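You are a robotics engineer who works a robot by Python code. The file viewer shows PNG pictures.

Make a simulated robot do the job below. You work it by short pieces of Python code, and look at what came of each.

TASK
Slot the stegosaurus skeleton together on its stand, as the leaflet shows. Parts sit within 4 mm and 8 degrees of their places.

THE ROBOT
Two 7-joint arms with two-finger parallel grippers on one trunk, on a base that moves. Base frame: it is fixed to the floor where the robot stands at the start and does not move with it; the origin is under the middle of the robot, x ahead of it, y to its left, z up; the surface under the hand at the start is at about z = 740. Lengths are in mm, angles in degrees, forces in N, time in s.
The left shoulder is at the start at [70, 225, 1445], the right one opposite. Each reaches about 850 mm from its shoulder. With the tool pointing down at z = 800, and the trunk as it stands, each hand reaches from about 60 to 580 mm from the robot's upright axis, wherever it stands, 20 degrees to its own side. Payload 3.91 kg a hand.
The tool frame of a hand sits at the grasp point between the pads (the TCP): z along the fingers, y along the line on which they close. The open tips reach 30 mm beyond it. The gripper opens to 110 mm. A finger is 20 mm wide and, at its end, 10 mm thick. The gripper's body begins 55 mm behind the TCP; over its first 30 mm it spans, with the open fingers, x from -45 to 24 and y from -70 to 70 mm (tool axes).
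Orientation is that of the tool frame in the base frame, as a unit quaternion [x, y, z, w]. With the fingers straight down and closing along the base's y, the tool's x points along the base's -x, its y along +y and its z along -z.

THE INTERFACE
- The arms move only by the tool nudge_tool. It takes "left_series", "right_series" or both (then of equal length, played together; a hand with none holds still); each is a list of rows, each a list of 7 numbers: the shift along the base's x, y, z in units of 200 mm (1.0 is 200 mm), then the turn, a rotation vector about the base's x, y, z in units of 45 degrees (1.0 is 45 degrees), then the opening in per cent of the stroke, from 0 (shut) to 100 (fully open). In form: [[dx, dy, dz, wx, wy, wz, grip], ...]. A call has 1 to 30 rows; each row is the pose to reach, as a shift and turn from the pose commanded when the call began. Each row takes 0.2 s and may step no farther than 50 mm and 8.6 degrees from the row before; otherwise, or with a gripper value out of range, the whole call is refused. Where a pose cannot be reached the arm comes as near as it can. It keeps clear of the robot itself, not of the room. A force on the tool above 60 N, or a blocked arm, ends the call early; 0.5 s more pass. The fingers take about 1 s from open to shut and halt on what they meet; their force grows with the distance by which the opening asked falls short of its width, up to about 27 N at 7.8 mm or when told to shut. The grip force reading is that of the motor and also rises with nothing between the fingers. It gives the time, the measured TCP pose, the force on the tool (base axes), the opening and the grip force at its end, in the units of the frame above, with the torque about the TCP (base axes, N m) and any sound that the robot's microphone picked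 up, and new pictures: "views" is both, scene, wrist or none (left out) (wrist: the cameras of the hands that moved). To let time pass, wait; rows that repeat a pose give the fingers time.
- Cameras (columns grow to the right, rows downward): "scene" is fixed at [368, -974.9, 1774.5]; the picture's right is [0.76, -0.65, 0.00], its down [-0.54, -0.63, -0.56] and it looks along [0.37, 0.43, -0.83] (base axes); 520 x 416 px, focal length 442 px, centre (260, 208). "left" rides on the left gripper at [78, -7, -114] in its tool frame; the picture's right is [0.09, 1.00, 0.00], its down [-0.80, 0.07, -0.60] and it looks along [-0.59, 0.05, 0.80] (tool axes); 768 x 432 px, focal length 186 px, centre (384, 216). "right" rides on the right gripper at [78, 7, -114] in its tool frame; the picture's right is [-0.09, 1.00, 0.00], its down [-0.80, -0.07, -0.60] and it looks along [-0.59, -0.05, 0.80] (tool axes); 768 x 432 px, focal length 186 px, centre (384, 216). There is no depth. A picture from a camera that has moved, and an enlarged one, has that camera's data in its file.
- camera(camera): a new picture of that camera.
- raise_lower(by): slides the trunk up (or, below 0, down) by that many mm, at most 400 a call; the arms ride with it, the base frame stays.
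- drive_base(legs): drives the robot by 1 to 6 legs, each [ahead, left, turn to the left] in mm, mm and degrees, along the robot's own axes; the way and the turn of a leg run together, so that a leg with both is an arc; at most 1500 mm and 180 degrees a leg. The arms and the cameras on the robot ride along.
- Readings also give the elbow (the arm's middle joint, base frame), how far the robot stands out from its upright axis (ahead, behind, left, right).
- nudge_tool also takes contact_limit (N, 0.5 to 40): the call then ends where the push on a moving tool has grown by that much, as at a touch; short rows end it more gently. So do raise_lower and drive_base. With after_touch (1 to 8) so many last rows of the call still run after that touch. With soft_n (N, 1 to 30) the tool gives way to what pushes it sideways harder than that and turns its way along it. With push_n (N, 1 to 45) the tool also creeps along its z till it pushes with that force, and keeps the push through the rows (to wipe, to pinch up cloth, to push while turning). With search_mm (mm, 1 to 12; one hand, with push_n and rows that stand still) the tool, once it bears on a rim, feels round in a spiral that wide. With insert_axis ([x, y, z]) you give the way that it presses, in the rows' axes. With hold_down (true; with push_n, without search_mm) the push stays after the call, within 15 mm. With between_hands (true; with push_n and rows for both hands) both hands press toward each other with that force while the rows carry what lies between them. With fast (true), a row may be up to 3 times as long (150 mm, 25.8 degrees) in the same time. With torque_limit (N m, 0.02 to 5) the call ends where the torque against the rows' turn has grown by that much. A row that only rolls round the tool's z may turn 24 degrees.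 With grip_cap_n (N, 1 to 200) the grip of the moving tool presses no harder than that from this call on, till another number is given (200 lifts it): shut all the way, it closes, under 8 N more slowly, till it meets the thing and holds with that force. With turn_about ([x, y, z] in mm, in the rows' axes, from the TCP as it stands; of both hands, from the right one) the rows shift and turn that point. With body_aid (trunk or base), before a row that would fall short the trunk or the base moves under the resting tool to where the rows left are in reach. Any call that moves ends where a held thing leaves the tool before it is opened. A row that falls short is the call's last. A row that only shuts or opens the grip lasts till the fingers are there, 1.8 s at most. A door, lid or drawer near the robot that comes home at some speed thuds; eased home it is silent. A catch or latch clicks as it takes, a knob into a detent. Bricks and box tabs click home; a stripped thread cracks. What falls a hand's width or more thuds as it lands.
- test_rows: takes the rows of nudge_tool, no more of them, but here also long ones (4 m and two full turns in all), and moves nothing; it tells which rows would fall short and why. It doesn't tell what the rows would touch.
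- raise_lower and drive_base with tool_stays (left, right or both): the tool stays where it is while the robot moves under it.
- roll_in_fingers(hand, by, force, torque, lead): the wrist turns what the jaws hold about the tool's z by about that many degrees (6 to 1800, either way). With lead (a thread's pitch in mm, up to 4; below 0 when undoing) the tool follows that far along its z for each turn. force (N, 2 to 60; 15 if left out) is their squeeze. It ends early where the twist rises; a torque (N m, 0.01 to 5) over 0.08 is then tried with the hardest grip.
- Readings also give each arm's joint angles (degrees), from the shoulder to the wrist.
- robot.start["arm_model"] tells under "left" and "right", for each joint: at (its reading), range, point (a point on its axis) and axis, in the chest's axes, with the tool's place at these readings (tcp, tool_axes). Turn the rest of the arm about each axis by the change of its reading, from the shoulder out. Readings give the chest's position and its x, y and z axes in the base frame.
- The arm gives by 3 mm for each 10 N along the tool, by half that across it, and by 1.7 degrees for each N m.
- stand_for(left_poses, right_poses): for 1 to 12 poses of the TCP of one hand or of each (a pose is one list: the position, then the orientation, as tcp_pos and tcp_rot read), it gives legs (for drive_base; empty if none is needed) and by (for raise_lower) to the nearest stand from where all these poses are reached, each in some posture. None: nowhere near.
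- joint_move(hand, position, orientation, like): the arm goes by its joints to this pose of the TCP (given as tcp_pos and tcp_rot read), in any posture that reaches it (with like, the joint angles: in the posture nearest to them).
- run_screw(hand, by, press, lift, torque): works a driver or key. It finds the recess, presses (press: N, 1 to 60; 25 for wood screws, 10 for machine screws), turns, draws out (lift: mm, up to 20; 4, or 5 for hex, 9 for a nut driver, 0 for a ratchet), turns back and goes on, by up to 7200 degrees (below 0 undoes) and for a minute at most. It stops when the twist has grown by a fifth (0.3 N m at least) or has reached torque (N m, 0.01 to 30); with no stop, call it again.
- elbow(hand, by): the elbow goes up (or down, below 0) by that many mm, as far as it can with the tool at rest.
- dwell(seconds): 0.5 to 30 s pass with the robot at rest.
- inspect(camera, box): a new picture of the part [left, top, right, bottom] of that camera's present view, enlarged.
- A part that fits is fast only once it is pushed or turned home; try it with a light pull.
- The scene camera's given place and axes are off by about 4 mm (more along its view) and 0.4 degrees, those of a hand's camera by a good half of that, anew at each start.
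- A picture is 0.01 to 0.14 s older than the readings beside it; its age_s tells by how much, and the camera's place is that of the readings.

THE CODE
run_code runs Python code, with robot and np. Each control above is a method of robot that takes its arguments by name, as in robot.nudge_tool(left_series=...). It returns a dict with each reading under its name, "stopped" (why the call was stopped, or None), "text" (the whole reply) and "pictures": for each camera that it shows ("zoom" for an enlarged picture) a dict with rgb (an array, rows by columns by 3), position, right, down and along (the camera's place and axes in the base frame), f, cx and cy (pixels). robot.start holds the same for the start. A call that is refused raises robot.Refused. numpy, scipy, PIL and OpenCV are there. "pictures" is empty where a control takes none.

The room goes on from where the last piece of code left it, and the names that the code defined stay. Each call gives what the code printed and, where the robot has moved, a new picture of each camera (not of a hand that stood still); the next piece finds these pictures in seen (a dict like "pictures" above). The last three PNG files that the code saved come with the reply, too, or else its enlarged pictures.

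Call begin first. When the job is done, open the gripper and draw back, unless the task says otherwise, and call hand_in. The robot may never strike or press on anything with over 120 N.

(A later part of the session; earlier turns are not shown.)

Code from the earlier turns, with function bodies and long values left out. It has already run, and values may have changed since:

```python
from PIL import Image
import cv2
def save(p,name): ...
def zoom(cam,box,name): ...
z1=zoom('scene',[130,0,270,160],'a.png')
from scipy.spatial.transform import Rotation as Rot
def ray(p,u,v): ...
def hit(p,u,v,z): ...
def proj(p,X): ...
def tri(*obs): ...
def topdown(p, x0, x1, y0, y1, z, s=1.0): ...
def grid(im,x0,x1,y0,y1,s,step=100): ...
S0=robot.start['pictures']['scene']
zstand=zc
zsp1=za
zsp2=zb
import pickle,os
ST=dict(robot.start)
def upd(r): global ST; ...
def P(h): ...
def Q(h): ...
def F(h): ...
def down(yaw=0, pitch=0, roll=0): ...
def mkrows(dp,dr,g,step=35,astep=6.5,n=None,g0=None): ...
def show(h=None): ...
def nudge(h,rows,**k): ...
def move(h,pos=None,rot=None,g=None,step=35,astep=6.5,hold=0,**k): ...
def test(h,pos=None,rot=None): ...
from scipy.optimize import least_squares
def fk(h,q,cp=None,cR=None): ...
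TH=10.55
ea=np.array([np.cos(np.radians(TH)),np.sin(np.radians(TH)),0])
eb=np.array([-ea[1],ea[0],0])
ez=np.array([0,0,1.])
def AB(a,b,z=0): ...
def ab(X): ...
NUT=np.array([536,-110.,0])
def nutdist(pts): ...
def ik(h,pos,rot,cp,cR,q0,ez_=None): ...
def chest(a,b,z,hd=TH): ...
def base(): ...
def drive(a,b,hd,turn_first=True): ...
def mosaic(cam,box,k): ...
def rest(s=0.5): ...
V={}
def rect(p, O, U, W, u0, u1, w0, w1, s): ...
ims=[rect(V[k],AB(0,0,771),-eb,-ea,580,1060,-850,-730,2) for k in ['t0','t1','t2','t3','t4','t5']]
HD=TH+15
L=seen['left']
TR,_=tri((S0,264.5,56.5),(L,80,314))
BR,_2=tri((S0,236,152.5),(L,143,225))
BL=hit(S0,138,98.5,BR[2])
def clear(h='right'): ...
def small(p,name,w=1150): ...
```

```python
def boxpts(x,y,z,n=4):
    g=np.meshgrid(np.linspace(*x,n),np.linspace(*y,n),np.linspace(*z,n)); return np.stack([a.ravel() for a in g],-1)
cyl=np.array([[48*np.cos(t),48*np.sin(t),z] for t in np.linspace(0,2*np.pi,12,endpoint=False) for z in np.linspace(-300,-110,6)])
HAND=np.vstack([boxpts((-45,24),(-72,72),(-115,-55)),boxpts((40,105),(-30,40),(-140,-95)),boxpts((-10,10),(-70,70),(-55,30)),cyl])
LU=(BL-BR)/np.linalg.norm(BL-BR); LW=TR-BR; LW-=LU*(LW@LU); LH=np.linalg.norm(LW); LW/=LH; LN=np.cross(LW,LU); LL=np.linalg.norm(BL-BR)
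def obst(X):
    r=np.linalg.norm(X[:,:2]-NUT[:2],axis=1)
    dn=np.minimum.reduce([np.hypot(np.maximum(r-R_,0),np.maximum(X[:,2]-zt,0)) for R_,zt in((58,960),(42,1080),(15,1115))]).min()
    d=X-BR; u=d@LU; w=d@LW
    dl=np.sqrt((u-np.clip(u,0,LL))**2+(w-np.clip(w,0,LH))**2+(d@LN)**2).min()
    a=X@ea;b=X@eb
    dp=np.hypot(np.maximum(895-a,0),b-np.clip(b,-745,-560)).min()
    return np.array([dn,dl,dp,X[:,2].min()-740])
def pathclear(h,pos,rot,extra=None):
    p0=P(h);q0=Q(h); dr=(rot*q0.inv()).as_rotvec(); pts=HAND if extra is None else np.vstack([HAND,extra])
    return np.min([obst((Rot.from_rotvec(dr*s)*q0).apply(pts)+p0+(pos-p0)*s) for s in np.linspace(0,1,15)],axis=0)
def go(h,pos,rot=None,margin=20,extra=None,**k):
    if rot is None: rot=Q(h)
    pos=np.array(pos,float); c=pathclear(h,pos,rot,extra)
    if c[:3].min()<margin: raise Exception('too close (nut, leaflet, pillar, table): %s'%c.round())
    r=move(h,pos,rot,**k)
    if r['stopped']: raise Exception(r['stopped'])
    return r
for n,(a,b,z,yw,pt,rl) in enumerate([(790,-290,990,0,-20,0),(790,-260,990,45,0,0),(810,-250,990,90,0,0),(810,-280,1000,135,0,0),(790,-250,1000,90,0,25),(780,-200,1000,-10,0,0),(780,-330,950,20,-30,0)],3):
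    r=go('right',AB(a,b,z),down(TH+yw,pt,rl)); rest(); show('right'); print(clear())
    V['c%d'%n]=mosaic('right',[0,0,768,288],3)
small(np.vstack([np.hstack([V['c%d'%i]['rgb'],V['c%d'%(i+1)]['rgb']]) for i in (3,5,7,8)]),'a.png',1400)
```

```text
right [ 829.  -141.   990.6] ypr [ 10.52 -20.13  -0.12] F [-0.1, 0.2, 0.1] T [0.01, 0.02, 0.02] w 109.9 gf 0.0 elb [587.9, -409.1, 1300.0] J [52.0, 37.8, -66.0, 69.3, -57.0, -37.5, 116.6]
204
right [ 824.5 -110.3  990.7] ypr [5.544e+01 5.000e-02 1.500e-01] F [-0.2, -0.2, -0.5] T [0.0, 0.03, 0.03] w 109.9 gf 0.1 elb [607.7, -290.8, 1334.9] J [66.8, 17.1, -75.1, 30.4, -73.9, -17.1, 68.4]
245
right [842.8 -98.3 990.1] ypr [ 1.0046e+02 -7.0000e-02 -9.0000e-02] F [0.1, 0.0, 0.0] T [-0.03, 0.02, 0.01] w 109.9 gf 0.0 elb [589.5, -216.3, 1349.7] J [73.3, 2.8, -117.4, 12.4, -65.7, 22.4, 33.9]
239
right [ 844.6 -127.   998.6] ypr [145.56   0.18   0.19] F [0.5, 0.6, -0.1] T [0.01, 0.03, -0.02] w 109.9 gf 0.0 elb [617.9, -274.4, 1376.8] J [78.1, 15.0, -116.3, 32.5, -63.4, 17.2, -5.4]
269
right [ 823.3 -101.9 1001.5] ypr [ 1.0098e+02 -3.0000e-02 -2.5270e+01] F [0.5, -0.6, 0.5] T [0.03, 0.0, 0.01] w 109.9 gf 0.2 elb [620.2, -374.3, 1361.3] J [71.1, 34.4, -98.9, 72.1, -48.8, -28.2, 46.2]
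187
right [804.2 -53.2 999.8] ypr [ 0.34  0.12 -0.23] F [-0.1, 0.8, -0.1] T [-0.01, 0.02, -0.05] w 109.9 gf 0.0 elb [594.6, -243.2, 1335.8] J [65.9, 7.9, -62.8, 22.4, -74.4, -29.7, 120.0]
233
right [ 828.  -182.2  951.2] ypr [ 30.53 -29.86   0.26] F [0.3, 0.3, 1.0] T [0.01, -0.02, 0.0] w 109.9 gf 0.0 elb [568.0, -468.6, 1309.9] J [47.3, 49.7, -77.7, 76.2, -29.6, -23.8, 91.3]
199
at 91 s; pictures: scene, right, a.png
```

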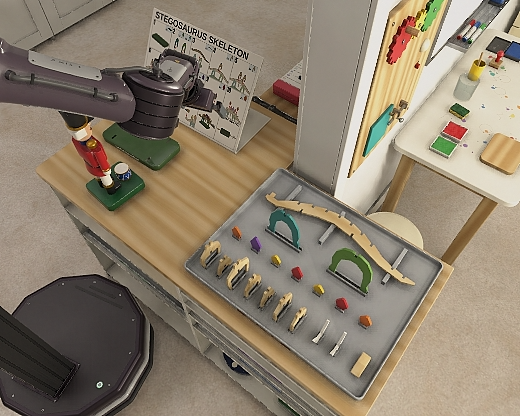

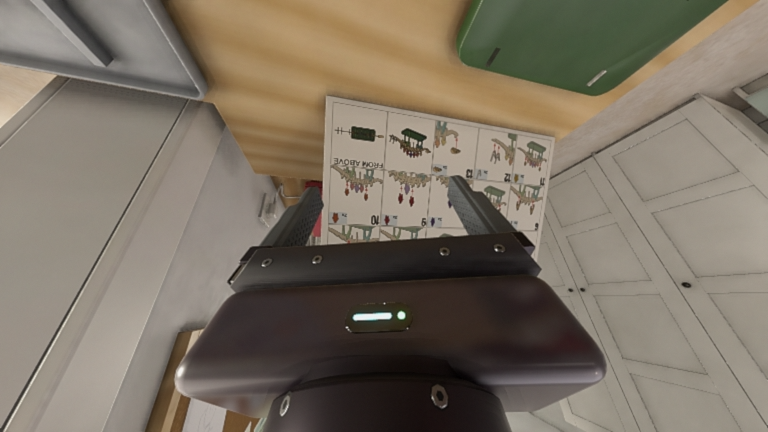

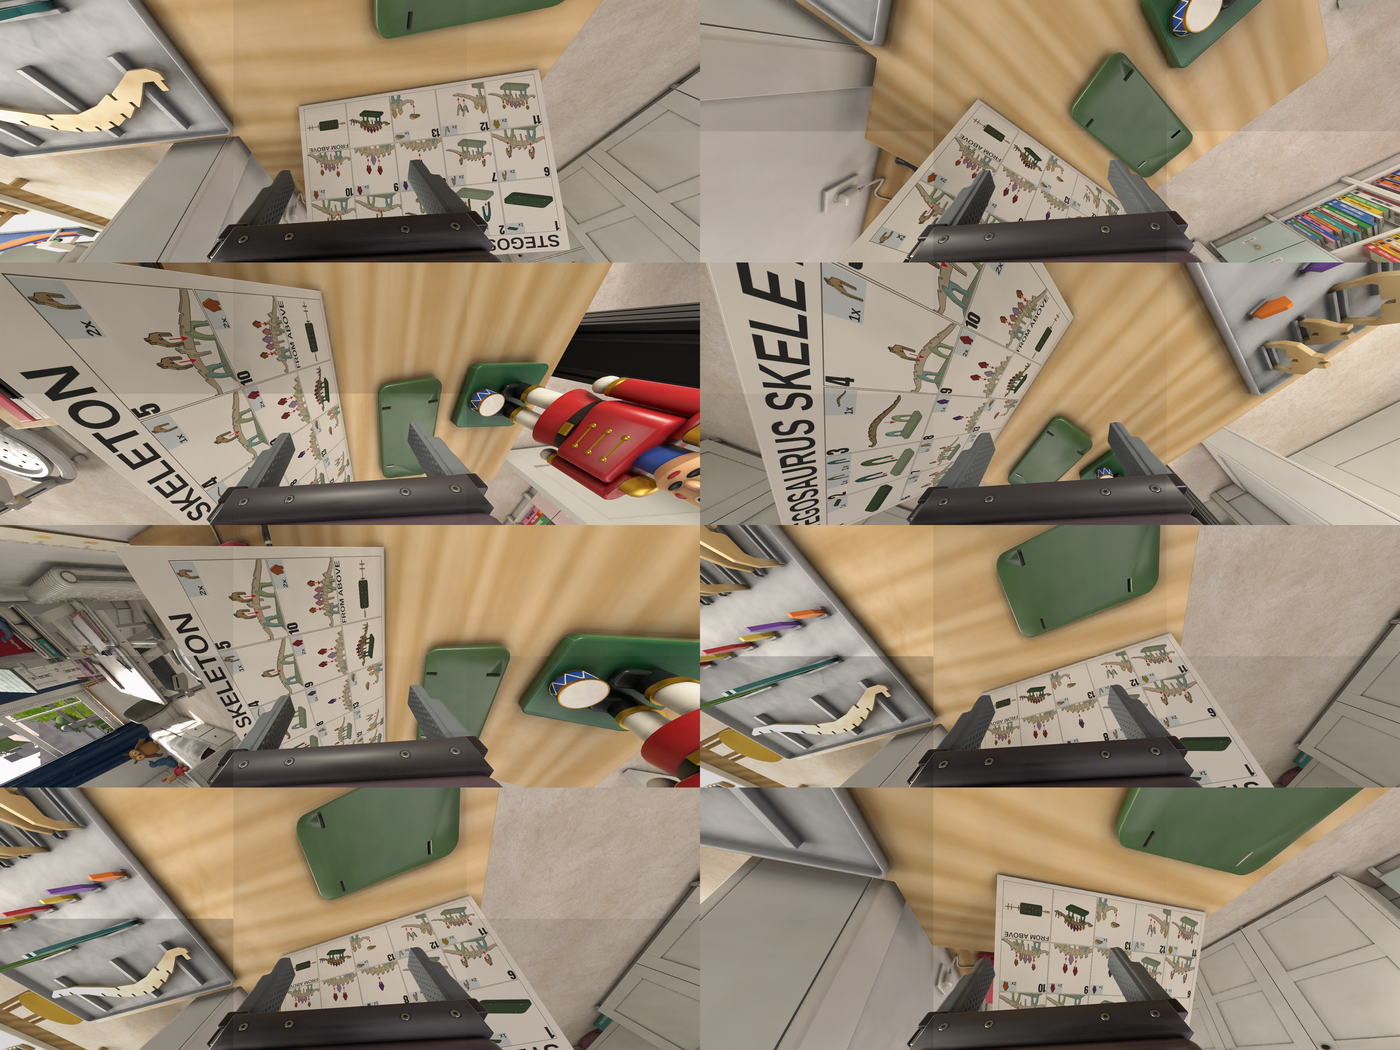

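```python
V['s_leaf']=dict(z1); 
for k in ['s_leaf','s_sp1','s_sp2','s_stand']: V[k]['cam']='scene'
pickle.dump(V,open('V.pkl','wb'))
CAL={'right':np.zeros(6),'left':np.zeros(6),'scene':np.zeros(6)}
def camR(p):
    M=np.array([p['right'],p['down'],p['along']],float).T; U_,_,Vt=np.linalg.svd(M); return U_@Vt
def cor(p,c=None,cam=None):
    if p.get('corrected') and c is None: return p
    if c is None: c=CAL[cam or p['cam']]
    M=camR(p); q=dict(p); q['position']=np.array(p['position'])+M@c[:3]; M2=M@Rot.from_rotvec(np.radians(c[3:6])).as_matrix()
    q['right'],q['down'],q['along']=M2.T; q['corrected']=True; return q
def gray(im): return cv2.cvtColor(im,cv2.COLOR_RGB2GRAY).astype('float32')
def leafmatch(keys,ref,O,U,W,srch=10,s=2.,half=12,thr=0.85,cams=None):
    ims={k:gray(rect(cams[k],O,U,W,-20,440,-20,320,s)) for k in keys}
    ims={k:cv2.GaussianBlur(v,(0,0),1.2) for k,v in ims.items()}
    Rf=ims[ref]; m=np.zeros(Rf.shape,'uint8'); m[int(40*s):int(300*s),int(40*s):int(415*s)]=1
    pts=cv2.goodFeaturesToTrack(Rf,250,0.03,10*s,mask=m,blockSize=15)[:,0].round().astype(int)
    h=int(half*s); S=int(srch*s); obs=[]; uw=[]
    for j,(x,y) in enumerate(pts):
        T=Rf[y-h:y+h+1,x-h:x+h+1]; uw.append([(x+.5)/s-20,(y+.5)/s-20])
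        for k in keys:
            if k==ref: xx,yy=x,y
            else:
                c=cv2.matchTemplate(ims[k][y-h-S:y+h+S+1,x-h-S:x+h+S+1],T,cv2.TM_CCOEFF_NORMED)
                iy,ix=np.unravel_index(c.argmax(),c.shape)
                if c.max()<thr or min(ix,iy)<1 or max(ix,iy)>2*S-1: continue
                g=np.array([c[iy,ix+1]-c[iy,ix-1],c[iy+1,ix]-c[iy-1,ix]])/2
                hxy=(c[iy+1,ix+1]+c[iy-1,ix-1]-c[iy+1,ix-1]-c[iy-1,ix+1])/4
                Hs=np.array([[c[iy,ix+1]+c[iy,ix-1]-2*c[iy,ix],hxy],[hxy,c[iy+1,ix]+c[iy-1,ix]-2*c[iy,ix]]])
                d=-np.linalg.solve(Hs,g)
                if abs(d).max()>1: continue
                xx,yy=x+ix-S+d[0],y+iy-S+d[1]
            X=O+U*((xx+.5)/s-20)+W*((yy+.5)/s-20)
            obs.append((k,j,*proj(cams[k],X)))
    return np.array(uw),obs
keys=['s_leaf']+['c%d'%i for i in range(10)]+['t0','t1','t10']
def planehit(p,uv,O,N):
    d=np.array(p['along'])+np.outer((uv[:,0]-p['cx'])/p['f'],p['right'])+np.outer((uv[:,1]-p['cy'])/p['f'],p['down'])
    o=np.array(p['position']); return o+d*(((O-o)@N)/(d@N))[:,None]
def calfit(obs,npts,keys,O,U,W,fitkeys=None):
    K={k:np.array([o[1:] for o in obs if o[0]==k]).reshape(-1,3) for k in keys}
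    K={k:v for k,v in K.items() if len(v)>3}
    N=np.cross(U,W)
    def un(x):
        Rp=Rot.from_rotvec(np.radians(x[13]*U+x[14]*W)); return O+N*x[12],Rp.apply(U),Rp.apply(W)
    def res(x,full=False):
        O2,U2,W2=un(x); N2=np.cross(U2,W2); H={}; S=np.zeros((npts,3)); C=np.zeros(npts)
        for k,v in K.items():
            H[k]=planehit(cor(V[k],x[:6] if V[k]['cam']=='right' else x[6:12]),v[:,1:],O2,N2); i=v[:,0].astype(int); S[i]+=H[k]; C[i]+=1
        M=S/np.maximum(C,1)[:,None]
        E={k:(H[k]-M[v[:,0].astype(int)])@np.array([U2,W2]).T for k,v in K.items()}
        if full: return E
        return np.r_[np.concatenate([e.ravel() for e in E.values()]),x[:6]/np.array([2,2,2,.2,.2,.2])*0.5,x[6:12]/np.array([4,4,6,.4,.4,.4])*0.5]
    s=least_squares(res,np.r_[CAL['right'],CAL['scene'],0,0,0],loss='soft_l1',f_scale=0.4)
    E=res(s.x,True)
    for k,e in E.items(): print(k,len(e),np.median(e,0).round(2),(1.48*np.median(abs(e-np.median(e,0)),0)).round(2))
    CAL['right']=s.x[:6];CAL['scene']=s.x[6:12]; print(s.x.round(2))
    return un(s.x)
PL=(BR,LU,LW)
for it in range(3):
    uw,obs=leafmatch(keys,'s_leaf',*PL,srch=10 if it==0 else 5,cams={k:cor(V[k]) for k in keys})
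    PL=calfit(obs,len(uw),keys,*PL)
```

```text
s_leaf 250 [0. 0.] [0.17 0.11]
c0 7 [-0.51  0.58] [0.2  0.13]
c1 13 [ 1.23 -0.08] [0.16 0.06]
c2 79 [ 0.29 -0.15] [0.18 0.14]
c3 180 [-0.37 -0.45] [0.29 0.31]
c4 97 [-0.47  0.39] [0.36 0.29]
c5 73 [ 0.14 -0.25] [0.45 0.3 ]
c6 35 [ 0.12 -0.19] [0.16 0.34]
c7 90 [-0.41  0.43] [0.29 0.25]
c8 108 [0.44 0.44] [0.25 0.28]
c9 133 [-0.12 -0.05] [0.56 0.21]
t0 59 [ 1.99 -0.64] [0.28 0.07]
t1 109 [-0.5   0.07] [0.24 0.08]
t10 191 [-0.16  0.23] [0.24 0.34]
[ -0.88   1.48  -2.86   0.34   0.37  -0.04   2.38  -7.33 -11.62  -0.07
  -0.32  -0.06  -5.71  -0.55  -0.7 ]
s_leaf 250 [-0.02  0.02] [0.12 0.11]
c0 6 [-0.58  0.56] [0.09 0.12]
c1 26 [ 0.89 -0.17] [0.09 0.06]
c2 85 [ 0.27 -0.14] [0.29 0.07]
c3 188 [-0.47 -0.47] [0.25 0.3 ]
c4 106 [-0.65  0.53] [0.34 0.12]
c5 147 [ 0.25 -0.72] [0.5  0.77]
c6 186 [-0.02  0.13] [0.25 0.29]
c7 177 [-0.17  0.23] [0.58 0.22]
c8 117 [0.46 0.58] [0.17 0.13]
c9 139 [-0.22 -0.07] [0.52 0.12]
t0 63 [ 2.21 -0.67] [0.36 0.04]
t1 120 [-0.5   0.09] [0.15 0.07]
t10 214 [-0.11  0.3 ] [0.13 0.27]
[-1.11  1.01 -2.83  0.28  0.4  -0.04  3.16 -4.89 -9.84  0.05 -0.35 -0.13
  0.36 -0.15  0.12]
s_leaf 250 [-0.02  0.02] [0.12 0.1 ]
c0 5 [-0.6   0.52] [0.1  0.17]
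c1 24 [ 0.89 -0.17] [0.09 0.06]
c2 85 [ 0.28 -0.14] [0.26 0.07]
c3 185 [-0.47 -0.47] [0.25 0.28]
c4 104 [-0.65  0.54] [0.34 0.12]
c5 146 [ 0.23 -0.71] [0.46 0.78]
c6 183 [-0.02  0.12] [0.23 0.29]
c7 176 [-0.18  0.23] [0.55 0.24]
c8 115 [0.46 0.6 ] [0.18 0.13]
c9 138 [-0.21 -0.07] [0.53 0.12]
t0 62 [ 2.25 -0.67] [0.38 0.05]
t1 118 [-0.5   0.09] [0.16 0.07]
t10 211 [-0.1   0.29] [0.13 0.28]
[-1.11  1.01 -2.85  0.28  0.4  -0.04  3.23 -4.92 -9.81  0.05 -0.35 -0.13
 -0.01 -0.    0.  ]
at 91 s; pictures: none, as the robot has not moved
```

```python
def calfit2(obs,npts,keys,O,U,W,sp=0.5,sr=0.1,lens=True):
    K={k:np.array([o[1:] for o in obs if o[0]==k]).reshape(-1,3) for k in keys}
    K={k:v for k,v in K.items() if len(v)>20}; ks=[k for k in K if V[k]['cam']=='right']
    N=np.cross(U,W)
    def un(x):
        Rp=Rot.from_rotvec(np.radians(x[13]*U+x[14]*W)); return O+N*x[12],Rp.apply(U),Rp.apply(W)
    def res(x,full=False):
        O2,U2,W2=un(x); N2=np.cross(U2,W2); H={}; S=np.zeros((npts,3)); C=np.zeros(npts); D=x[19:].reshape(-1,6)
        for k,v in K.items():
            uv=v[:,1:]
            if V[k]['cam']=='right':
                p=cor(V[k],x[:6]+D[ks.index(k)]); c=np.array([p['cx'],p['cy']]); n=(uv-c)/p['f']
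                if lens: uv=c+(n*(1+x[15]*1e-3+x[16]*1e-3*(n**2).sum(1,keepdims=True))+x[17:19]*1e-3)*p['f']
            else: p=cor(V[k],x[6:12])
            H[k]=planehit(p,uv,O2,N2); i=v[:,0].astype(int); S[i]+=H[k]; C[i]+=1
        M=S/np.maximum(C,1)[:,None]
        E={k:(H[k]-M[v[:,0].astype(int)])@np.array([U2,W2]).T for k,v in K.items()}
        if full: return E
        e=np.concatenate([e.ravel() for e in E.values()])/0.15; e=np.sign(e)*np.sqrt(2*(np.sqrt(1+e**2)-1))
        return np.r_[e,x[:6]/np.array([2,2,2,.25,.25,.25]),x[6:12]/np.array([4,4,8,.4,.4,.4]),x[15:19]/10,(D/np.array([sp]*3+[sr]*3)).ravel()]
    s=least_squares(res,np.r_[CAL['right'],CAL['scene'],np.zeros(7+6*len(ks))],max_nfev=15)
    E=res(s.x,True); D=s.x[19:].reshape(-1,6)
    for k,e in E.items():
        d=D[ks.index(k)] if k in ks else np.zeros(6); M=camR(V[k])
        print(k,len(e),(1.48*np.median(abs(e),0)).round(2),(M@d[:3]).round(2),(M@d[3:]).round(2))
    print(s.x[:19].round(2)); print(np.sqrt(np.diag(np.linalg.inv(s.jac.T@s.jac)))[:19].round(2))
    return s.x,un(s.x)
np.set_printoptions(suppress=True,linewidth=160)
x,PL2=calfit2(obs,len(uw),keys,*PL)
```

```text
s_leaf 250 [0.04 0.04] [0. 0. 0.] [0. 0. 0.]
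c1 24 [0.01 0.02] [ 0.06 -0.32  0.24] [ 0.01 -0.05 -0.06]
c2 85 [0.03 0.02] [ 0.51 -0.13 -0.48] [-0.02 -0.04 -0.02]
c3 185 [0.02 0.02] [-0.58 -0.37  0.55] [ 0.14  0.01 -0.03]
c4 104 [0.02 0.04] [-0.29 -0.3   0.41] [0.06 0.04 0.06]
c5 146 [0.03 0.03] [ 0.04  0.1  -0.7 ] [ 0.06 -0.13 -0.04]
c6 183 [0.02 0.03] [ 0.11 -0.04  0.84] [-0.06  0.06  0.09]
c7 176 [0.02 0.02] [ 0.09  0.68 -1.22] [-0.07  0.04  0.03]
c8 115 [0.01 0.03] [ 0.05 -0.43  0.21] [-0.06  0.05 -0.07]
c9 138 [0.02 0.02] [ 0.25  0.42 -0.02] [-0.05  0.04  0.03]
t0 62 [0.02 0.04] [ 0.62 -0.48  0.48] [-0.02  0.02 -0.03]
t1 118 [0.02 0.04] [-0.33  0.45 -0.44] [ 0.06 -0.06  0.04]
t10 211 [0.03 0.03] [-0.57  0.42  0.09] [-0.03  0.04  0.02]
[-1.28 -0.73 -1.39  0.17  0.41  0.    3.25 -2.35 -5.17  0.15 -0.36 -0.14  0.49  0.04  0.1   0.13 -0.05 -0.16  0.24]
[0.26 0.49 0.58 0.04 0.04 0.04 0.93 0.89 1.21 0.04 0.04 0.04 0.52 0.04 0.04 0.44 0.17 0.43 0.46]
at 91 s; pictures: none, as the robot has not moved
```

```python
CAL['right']=x[:6].copy();CAL['scene']=x[6:12].copy(); PL=PL2
ks=[k for k in keys if V[k]['cam']=='right' and sum(o[0]==k for o in obs)>20]
C={k:cor(V[k]) for k in V}
for k,d in zip(ks,x[19:].reshape(-1,6)): C[k]=cor(V[k],CAL['right']+d)
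go('right',AB(740,-300,960),down(14))
for n,(a,b,z,yw,pt,rl) in enumerate([(730,-200,870,3.5,0,0),(730,-90,870,3.5,0,0)],10):
    r=go('right',AB(a,b,z),down(TH+yw,pt,rl)); rest(); show('right'); print(clear())
    V['c%d'%n]=mosaic('right',[0,0,768,288],3); C['c%d'%n]=cor(V['c%d'%n])
    if clear()<70: break
ims=[rect(C[k],AB(0,0,758),-eb,-ea,10,270,-780,-610,2.4) for k in ['c10','c11','c4','c2']]
Image.fromarray(np.vstack([np.hstack(ims[:2]),np.hstack(ims[2:])])).save('a.png')
```

```text
right [755.5 -62.8 866.8] ypr [14.48 -0.27  0.31] F [0.6, -1.0, 0.4] T [0.04, 0.01, 0.0] w 109.9 gf 0.1 elb [553.8, -224.9, 1276.7] J [54.0, 1.1, -57.8, 9.8, -53.2, -30.7, 88.7]
145
right [738.5  17.4 872.7] ypr [13.89 -0.01  0.11] F [0.1, 0.4, -1.5] T [0.0, 0.0, 0.0] w 109.9 gf 0.1 elb [508.4, -192.7, 1256.0] J [45.9, -10.9, -12.6, 14.2, -3.7, -60.9, 31.6]
80
at 97 s; pictures: scene, right, a.png
```

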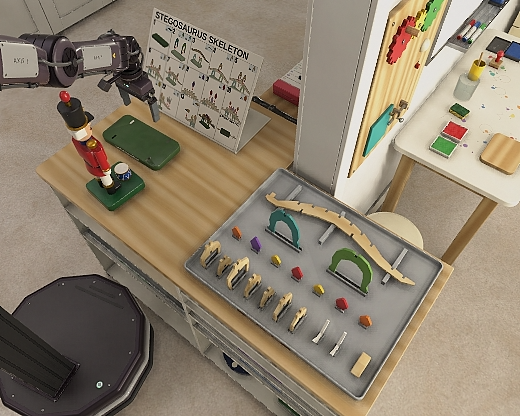

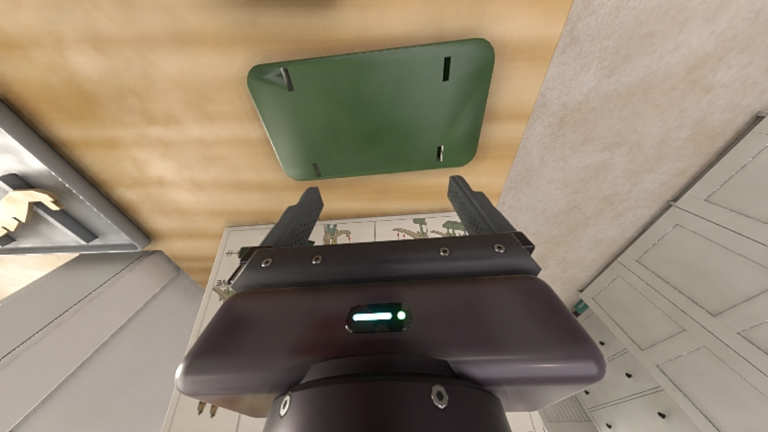

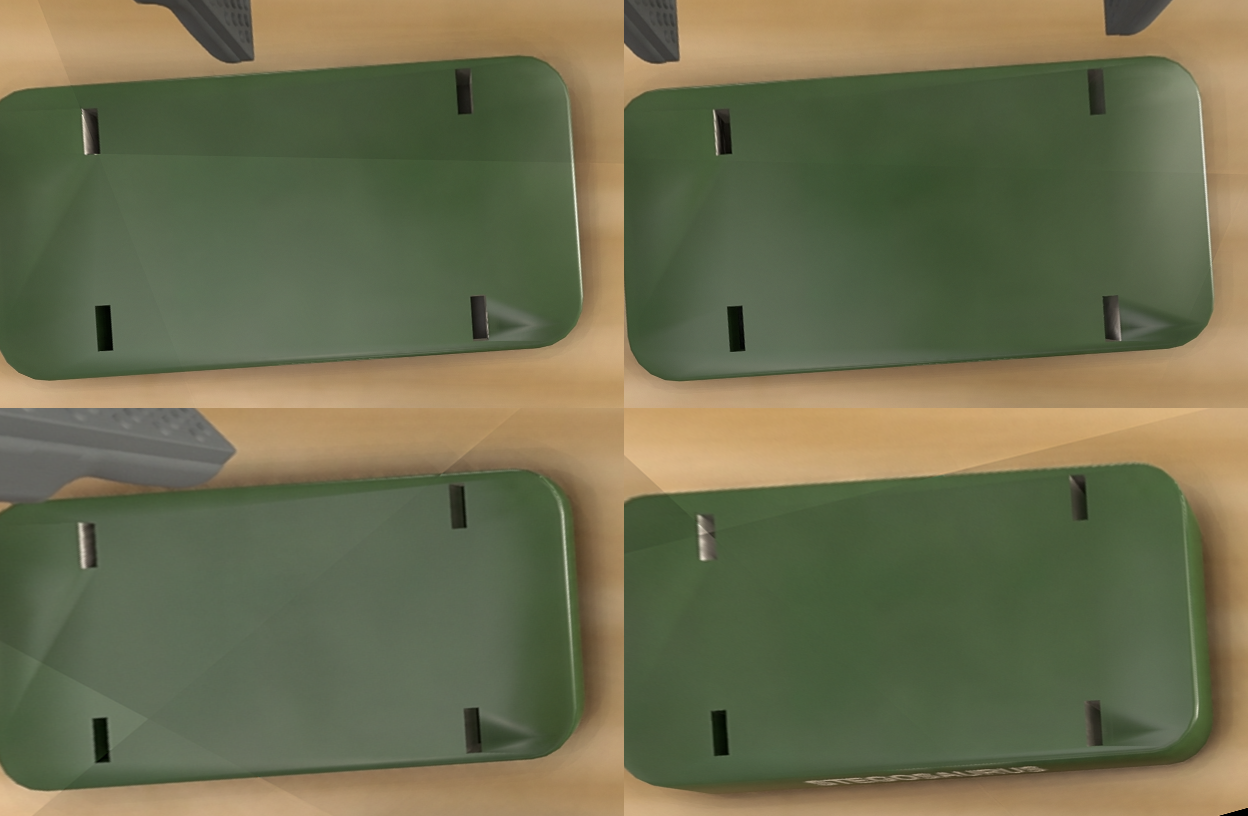

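```python
go('right',AB(720,-300,980),down(14)); show('right'); print(clear())
def rpt(k,x,y): return proj(C[k],AB(780-y/2.4,-10-x/2.4,758))
sl={'c10':[(91,131.5),(104,328),(463.5,91.5),(479,317)],'c11':[(723-624,131.5),(736.5-624,328.5),(1096.5-624,91.5),(1112-624,318)],
    'c4':[(87.5,545.5-408),(101,740-408),(457.5,507-408),(472.5,730.5-408)],'c2':[(706.5-624,537.5-408),(720-624,732.5-408),(1078.5-624,497.5-408),(1094-624,723-408)]}
SL=[]
for i in range(4):
    X,e=tri(*[(C[k],*rpt(k,*sl[k][i])) for k in sl]); SL.append(X); print(X.round(2),ab(X).round(2),e)
SL=np.array(SL)
print(np.linalg.norm(SL[0]-SL[1]),np.linalg.norm(SL[2]-SL[3]),np.linalg.norm(SL[:2].mean(0)-SL[2:].mean(0)))
d=SL[:2].mean(0)-SL[2:].mean(0); print(np.degrees(np.arctan2(d[1],d[0]))-90)
ims=[rect(C[k],AB(0,0,770),-eb,-ea,570,1040,-850,-740,2.4) for k in ['t0','t1','t2','t3','t4','t5']]
Image.fromarray(np.vstack(ims)).save('a.png')
```

```text
right [ 761.4 -164.1  980.5] ypr [13.89 -0.01  0.11] F [0.0, 0.3, -0.3] T [-0.02, 0.0, 0.0] w 109.9 gf 0.2 elb [428.1, -302.4, 1165.6] J [16.3, 0.5, 7.4, 78.0, -18.9, -94.4, 23.5]
134
[719.96  80.15 765.74] [722.47 -53.02 765.74] [0.27 0.54 0.64 0.86]
[643.17  60.31 765.77] [643.34 -58.47 765.77] [0.28 0.5  0.56 0.62]
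[763.12 -64.7  765.99] [ 738.38 -203.33  765.99] [0.37 0.5  0.2  0.67]
[674.86 -87.46 765.82] [ 647.43 -209.54  765.82] [0.66 0.55 0.29 0.86]
79.31721134762277 91.15545345760937 151.02380827309736
14.347127739577658
at 100 s; pictures: scene, right, a.png
```

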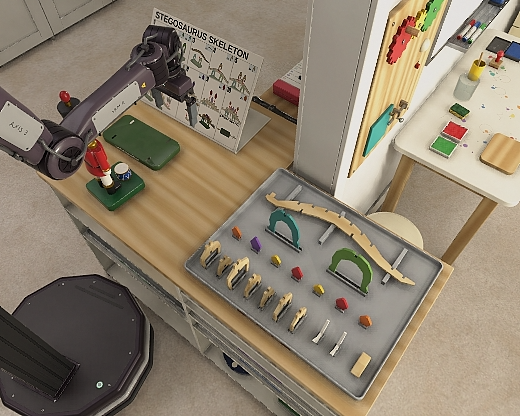

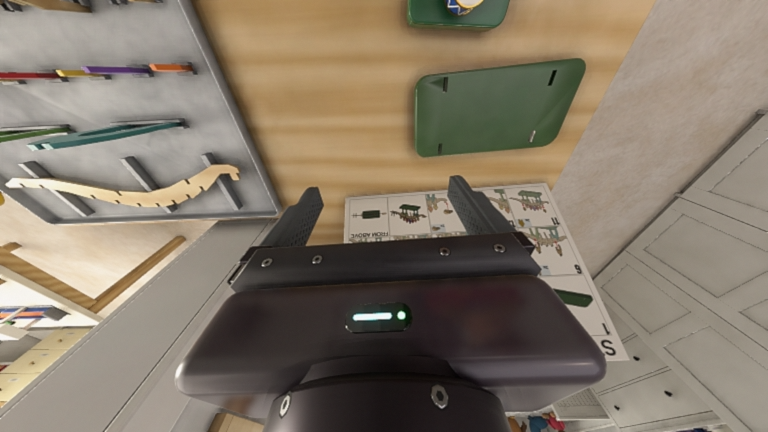

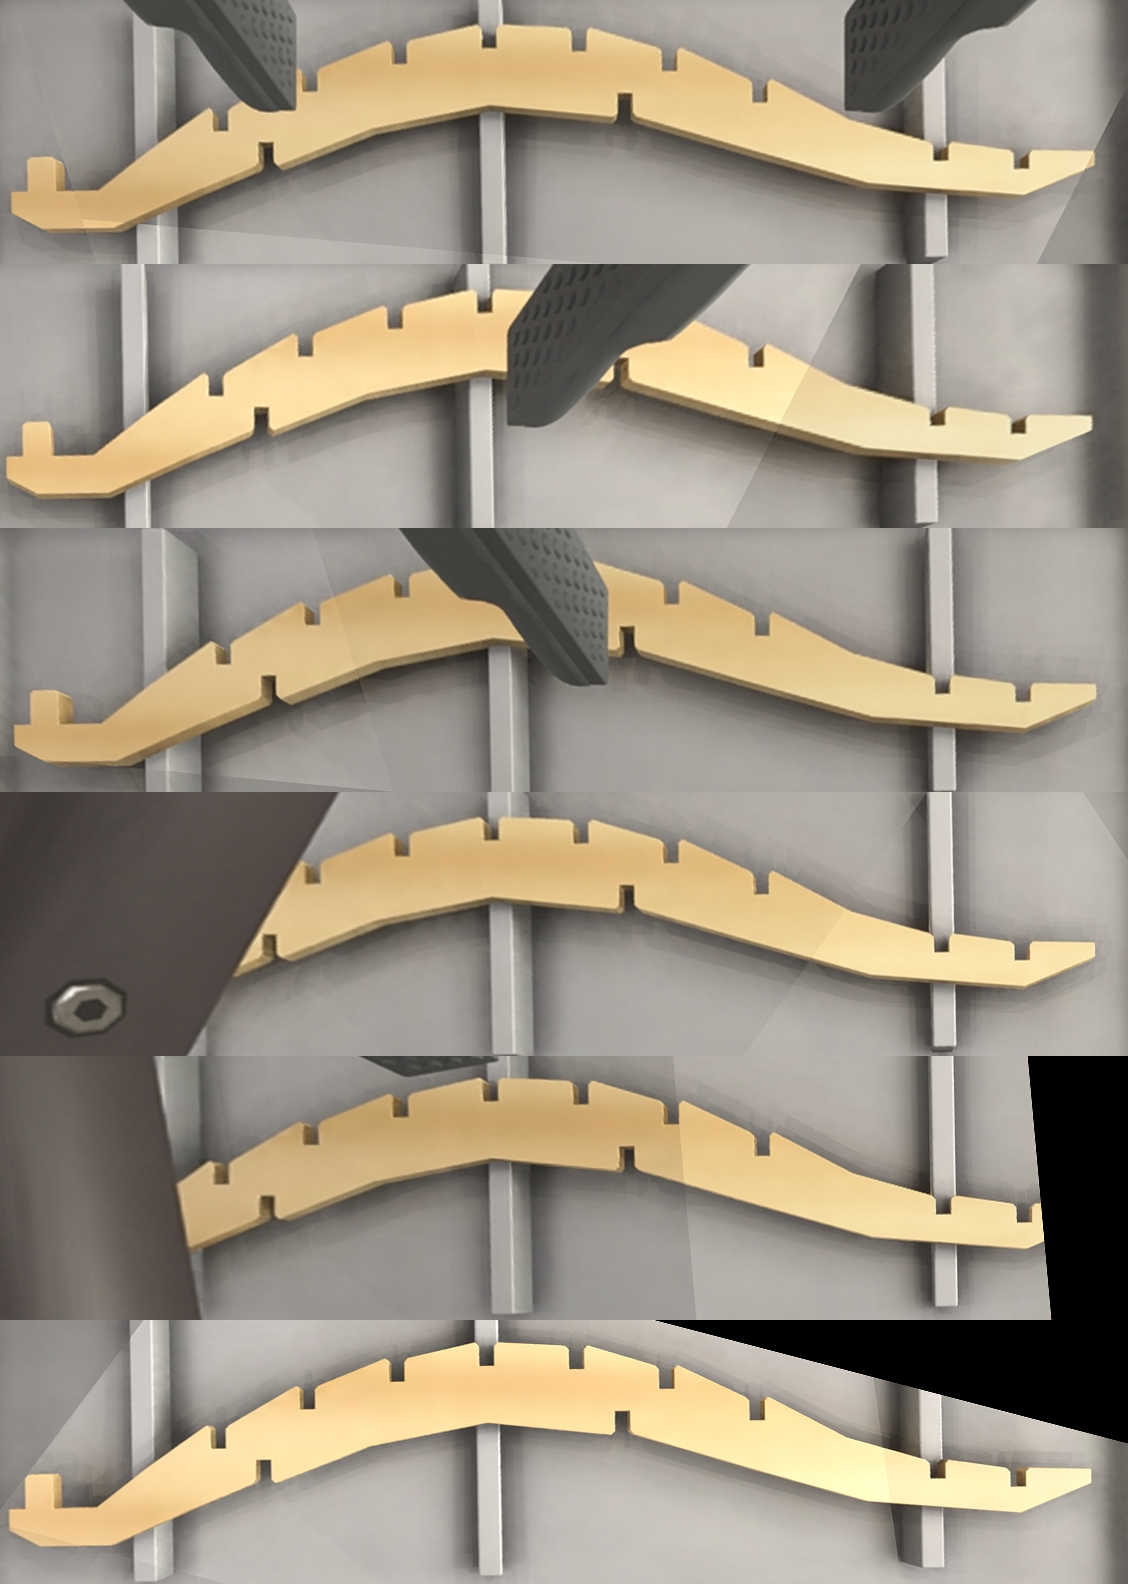

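```python
go('right',AB(660,-420,1000),down(14)); show('right'); print(clear())
r=drive(140,-600,HD)
cp,cR=np.array(ST['chest position']),np.array(ST['chest axes']).T
tg=AB(620,-800,1000)
q,e,pts=ik('right',tg,down(TH),cp,cR,np.array([55, 55, -75, 90, -72, -19, 125.])); print(q.round(),e)
r=upd(robot.joint_move(hand='right',position=list(map(float,tg)),orientation=list(map(float,down(TH).as_quat())),like=list(map(float,q)))); show('right')
small(np.vstack([V[k]['rgb'][:720,384:1920] for k in ['t7','t8','t9']]),'a.png',1000)
```

```text
right [ 734.2 -261.1  994.3] ypr [14.01  0.    0.  ] F [-0.5, -0.4, -0.4] T [0.0, 0.01, 0.0] w 109.9 gf 0.0 elb [404.0, -301.4, 1154.4] J [11.7, -3.6, 29.7, 88.4, -52.6, -101.1, 35.2]
175
drive None [ 143.2 -600. ] 25.5
[ 51.  64. -75.  98. -71. -19. 134.] 0.0005779218809416494
right [ 756.  -672.8 1002.6] ypr [10.78 -0.23 -0.02] F [-0.2, -0.4, -0.4] T [0.0, 0.02, -0.04] w 109.9 gf 0.1 elb [627.2, -917.2, 1353.0] J [48.1, 64.0, -71.7, 99.2, -72.2, -20.3, 134.2]
at 108 s; pictures: scene, right, left, a.png
```

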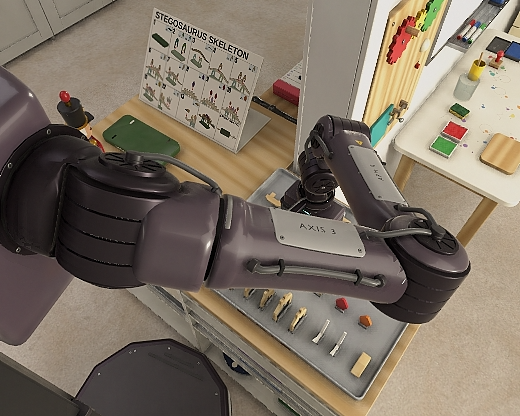

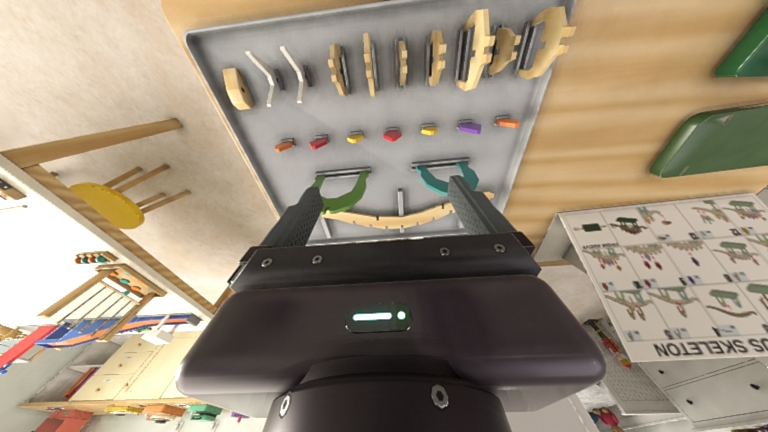

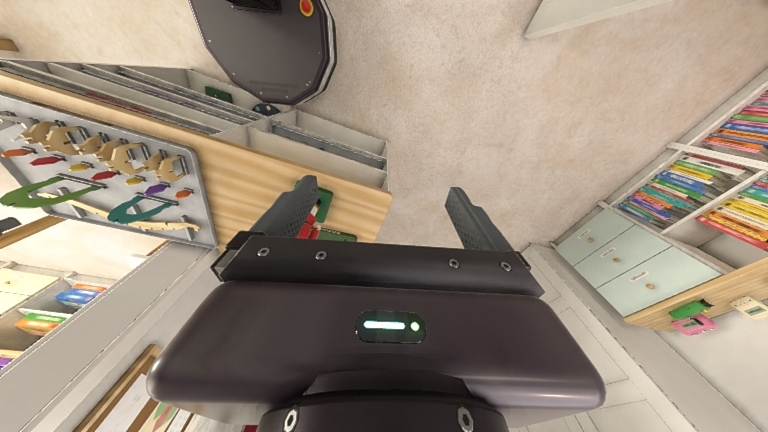

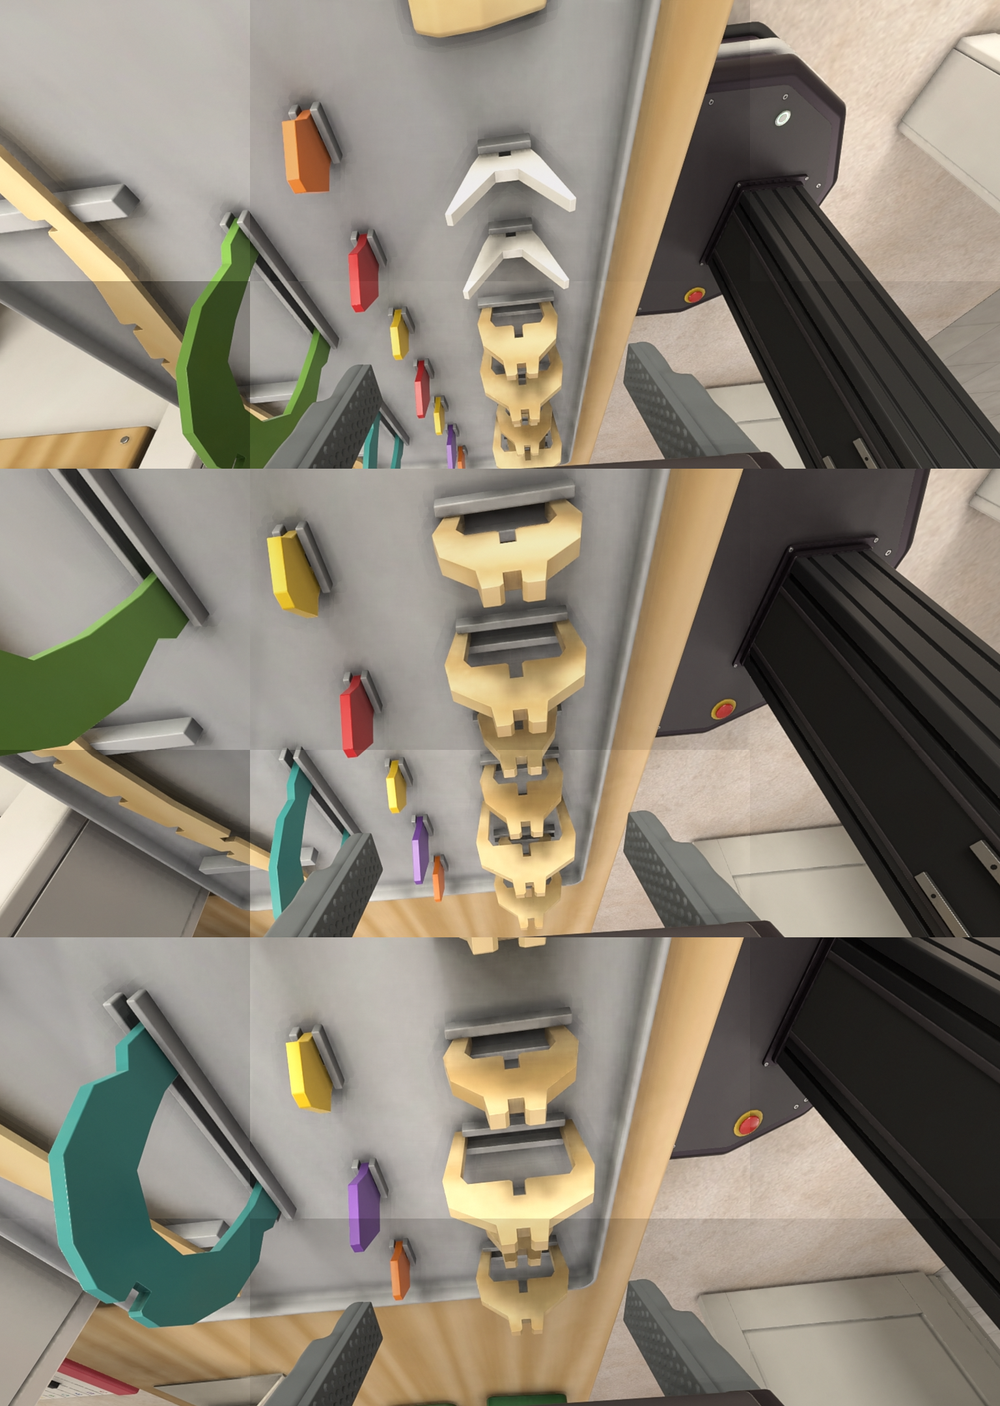

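```python
def snap(name,h='right',box=[0,0,768,288],k=3):
    rest(); V[name]=mosaic(h,box,k) ; C[name]=cor(V[name]); return C[name]
go('right',AB(600,-885,900),down(TH,-20)); snap('g0'); show('right')
go('right',AB(600,-690,900),down(TH,-20)); snap('f0'); show('right')
go('right',AB(600,-690,940),down(TH))
go('right',AB(690,-690,930),down(TH+90)); snap('f1'); show('right')
ims=[rect(C[k],AB(0,0,755),-eb,-ea,600,980,-740,-640,3) for k in ['t0','g0','f0','f1','t4']]
Image.fromarray(np.vstack(ims)).save('a.png')
```

```text
right [ 752.3 -760.4  902.4] ypr [ 10.26 -19.66  -0.03] F [-0.6, -0.5, 0.4] T [-0.01, 0.03, 0.0] w 109.9 gf 0.1 elb [580.4, -967.0, 1361.3] J [27.8, 74.5, -80.8, 98.5, -19.8, -28.5, 110.4]
right [ 716.6 -567.9  897.3] ypr [ 10.56 -19.91   0.24] F [-0.2, 0.9, 0.3] T [-0.01, -0.03, 0.01] w 109.9 gf 0.0 elb [610.4, -872.6, 1269.7] J [33.7, 48.8, -78.7, 96.1, -34.9, -49.6, 122.4]
right [ 804.4 -552.6  928.9] ypr [100.3   -0.07  -0.09] F [-0.5, -0.2, -0.2] T [-0.01, 0.02, 0.02] w 109.9 gf 0.1 elb [670.2, -784.2, 1307.3] J [55.9, 36.2, -82.4, 67.0, -66.2, -19.2, 40.3]
at 119 s; pictures: scene, right, a.png
```

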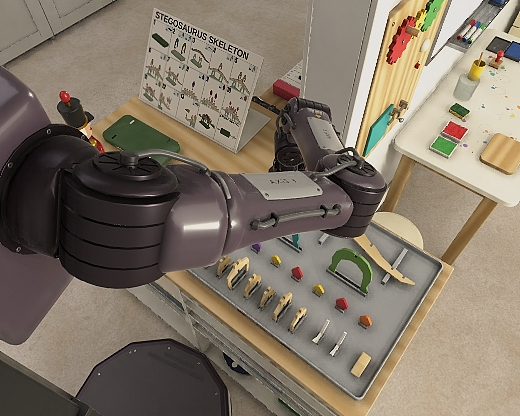

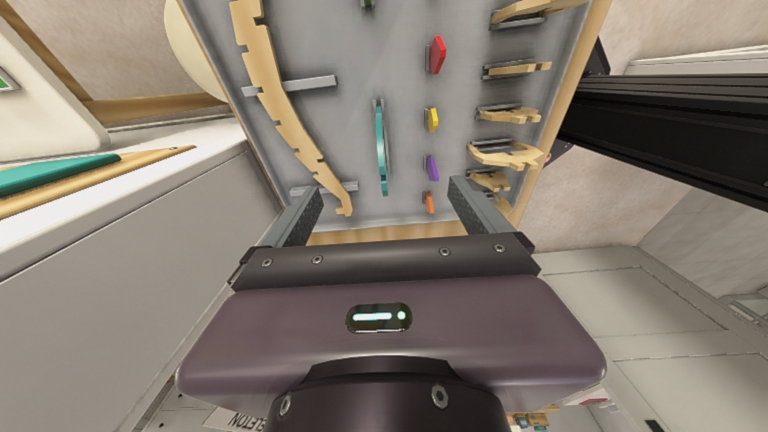

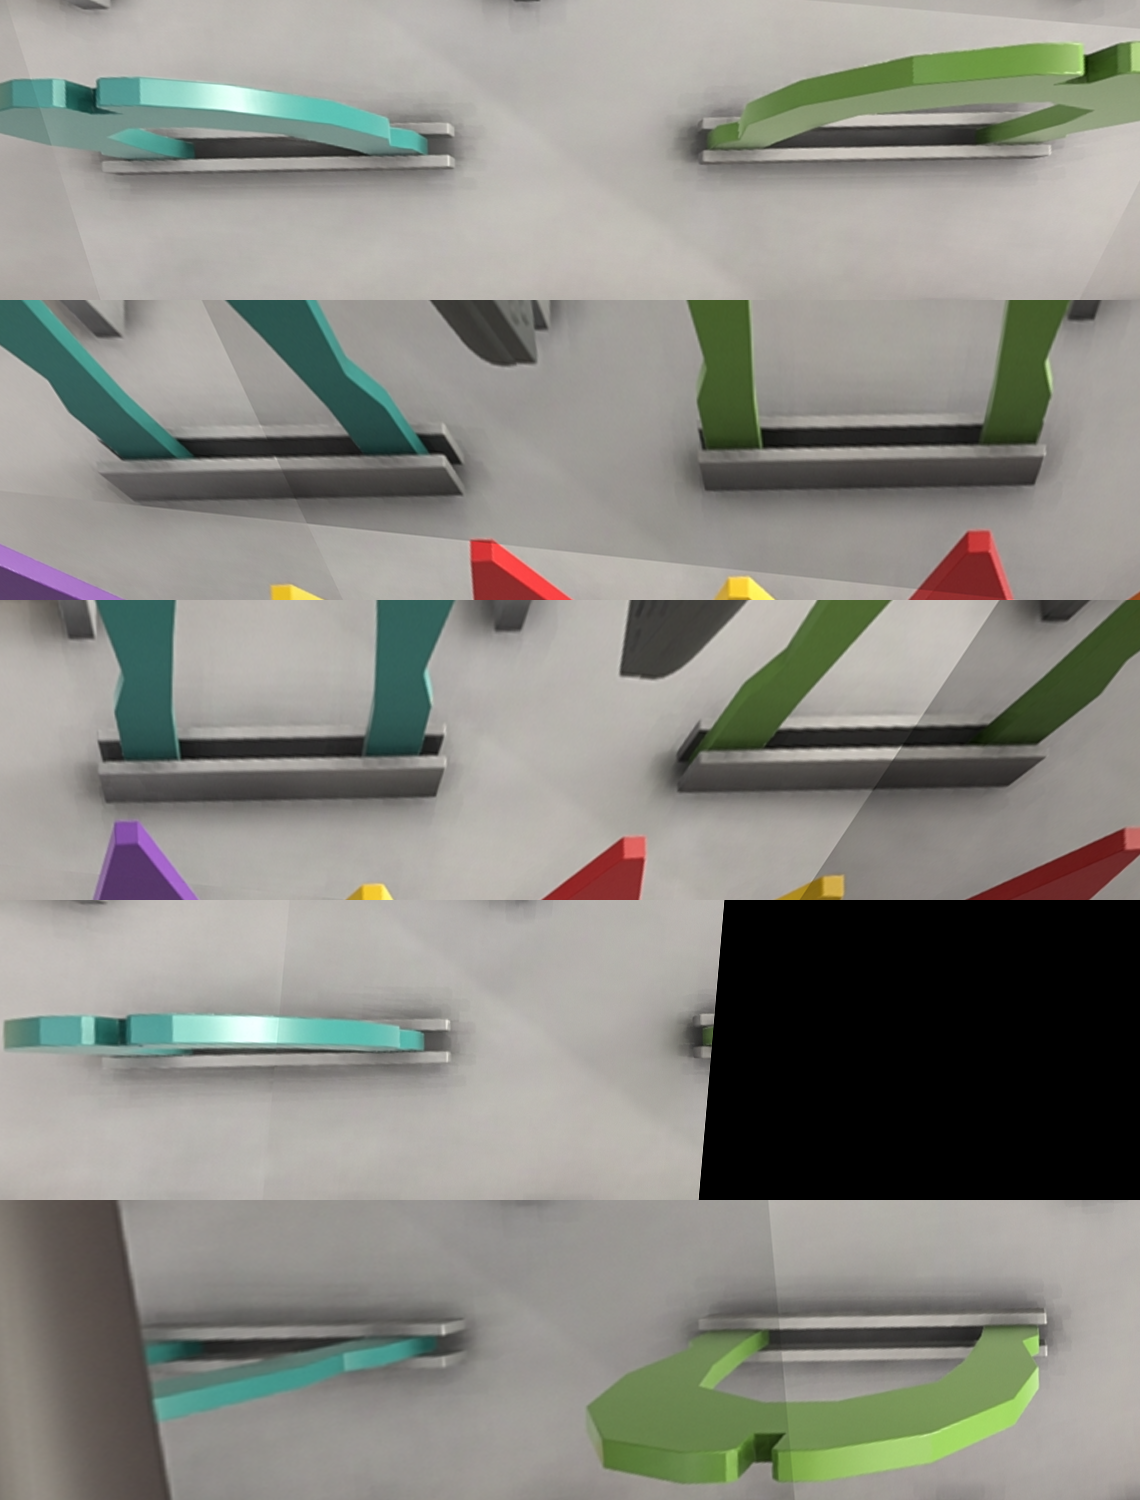

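```python
TY=TH+0.95
def axes(yaw): c,s=np.cos(np.radians(yaw)),np.sin(np.radians(yaw)); return np.array([c,s,0]),np.array([-s,c,0])
ta,tb=axes(TY)
def gridim(im,u0,u1,w0,w1,s,step=10):
    im=im.copy()
    for u in range(int(np.ceil(u0/step)*step),int(u1),step):
        c=int(round((u-u0)*s)); cv2.line(im,(c,0),(c,6),(255,0,0),1); cv2.putText(im,str(u),(c-6,16),0,0.33,(255,0,0),1)
    for w in range(int(np.ceil(w0/step)*step),int(w1),step):
        c=int(round((w-w0)*s)); cv2.line(im,(0,c),(6,c),(255,0,0),1); cv2.putText(im,str(-w),(8,c+4),0,0.33,(255,0,0),1)
    return im
def face(p,O,U,u0,u1,z0,z1,s): return gridim(rect(p,O,U,-ez,u0,u1,-z1,-z0,s),u0,u1,-z1,-z0,s)
Ot=AB(691.5,-692,746); Og=AB(694.6,-891.5,746)
Image.fromarray(np.hstack([face(C['f0'],Ot-3*ta,-tb,-65,65,-10,130,5),face(C['g0'],Og-3*ta,-tb,-65,65,-10,130,5)])).save('a.png')
```

```text
at 119 s; pictures: a.png
```

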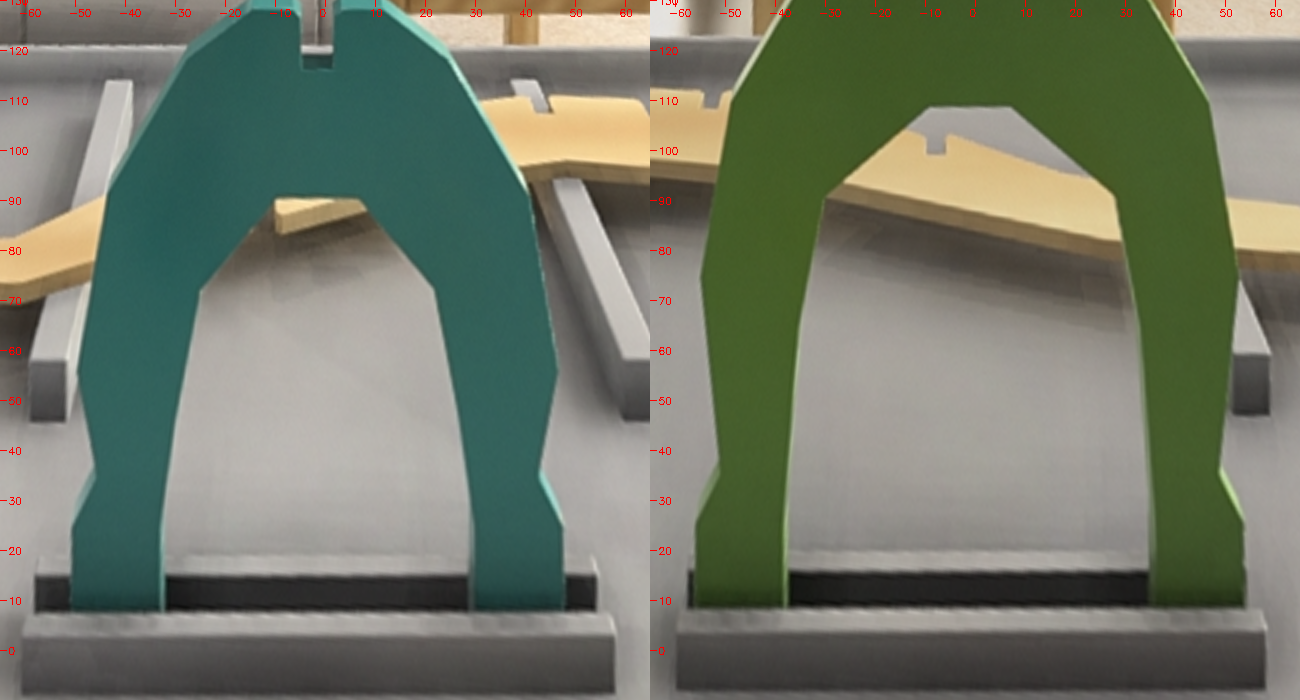

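```python
A=np.hstack([face(C['f0'],Ot-3*ta,-tb,-65,65,100,160,5),face(C['g0'],Og-3*ta,-tb,-65,65,100,160,5)])
Os=AB(800,-773.5,772)
B1=gridim(rect(C['t5'],Os,-tb,-ta,-205,55,-45,50,5),-205,55,-45,50,5)
B2=gridim(rect(C['t5'],Os,-tb,-ta,0,260,-45,50,5),0,260,-45,50,5)
Image.fromarray(np.vstack([A,B1,B2])).save('a.png')
```

```text
at 119 s; pictures: a.png
```

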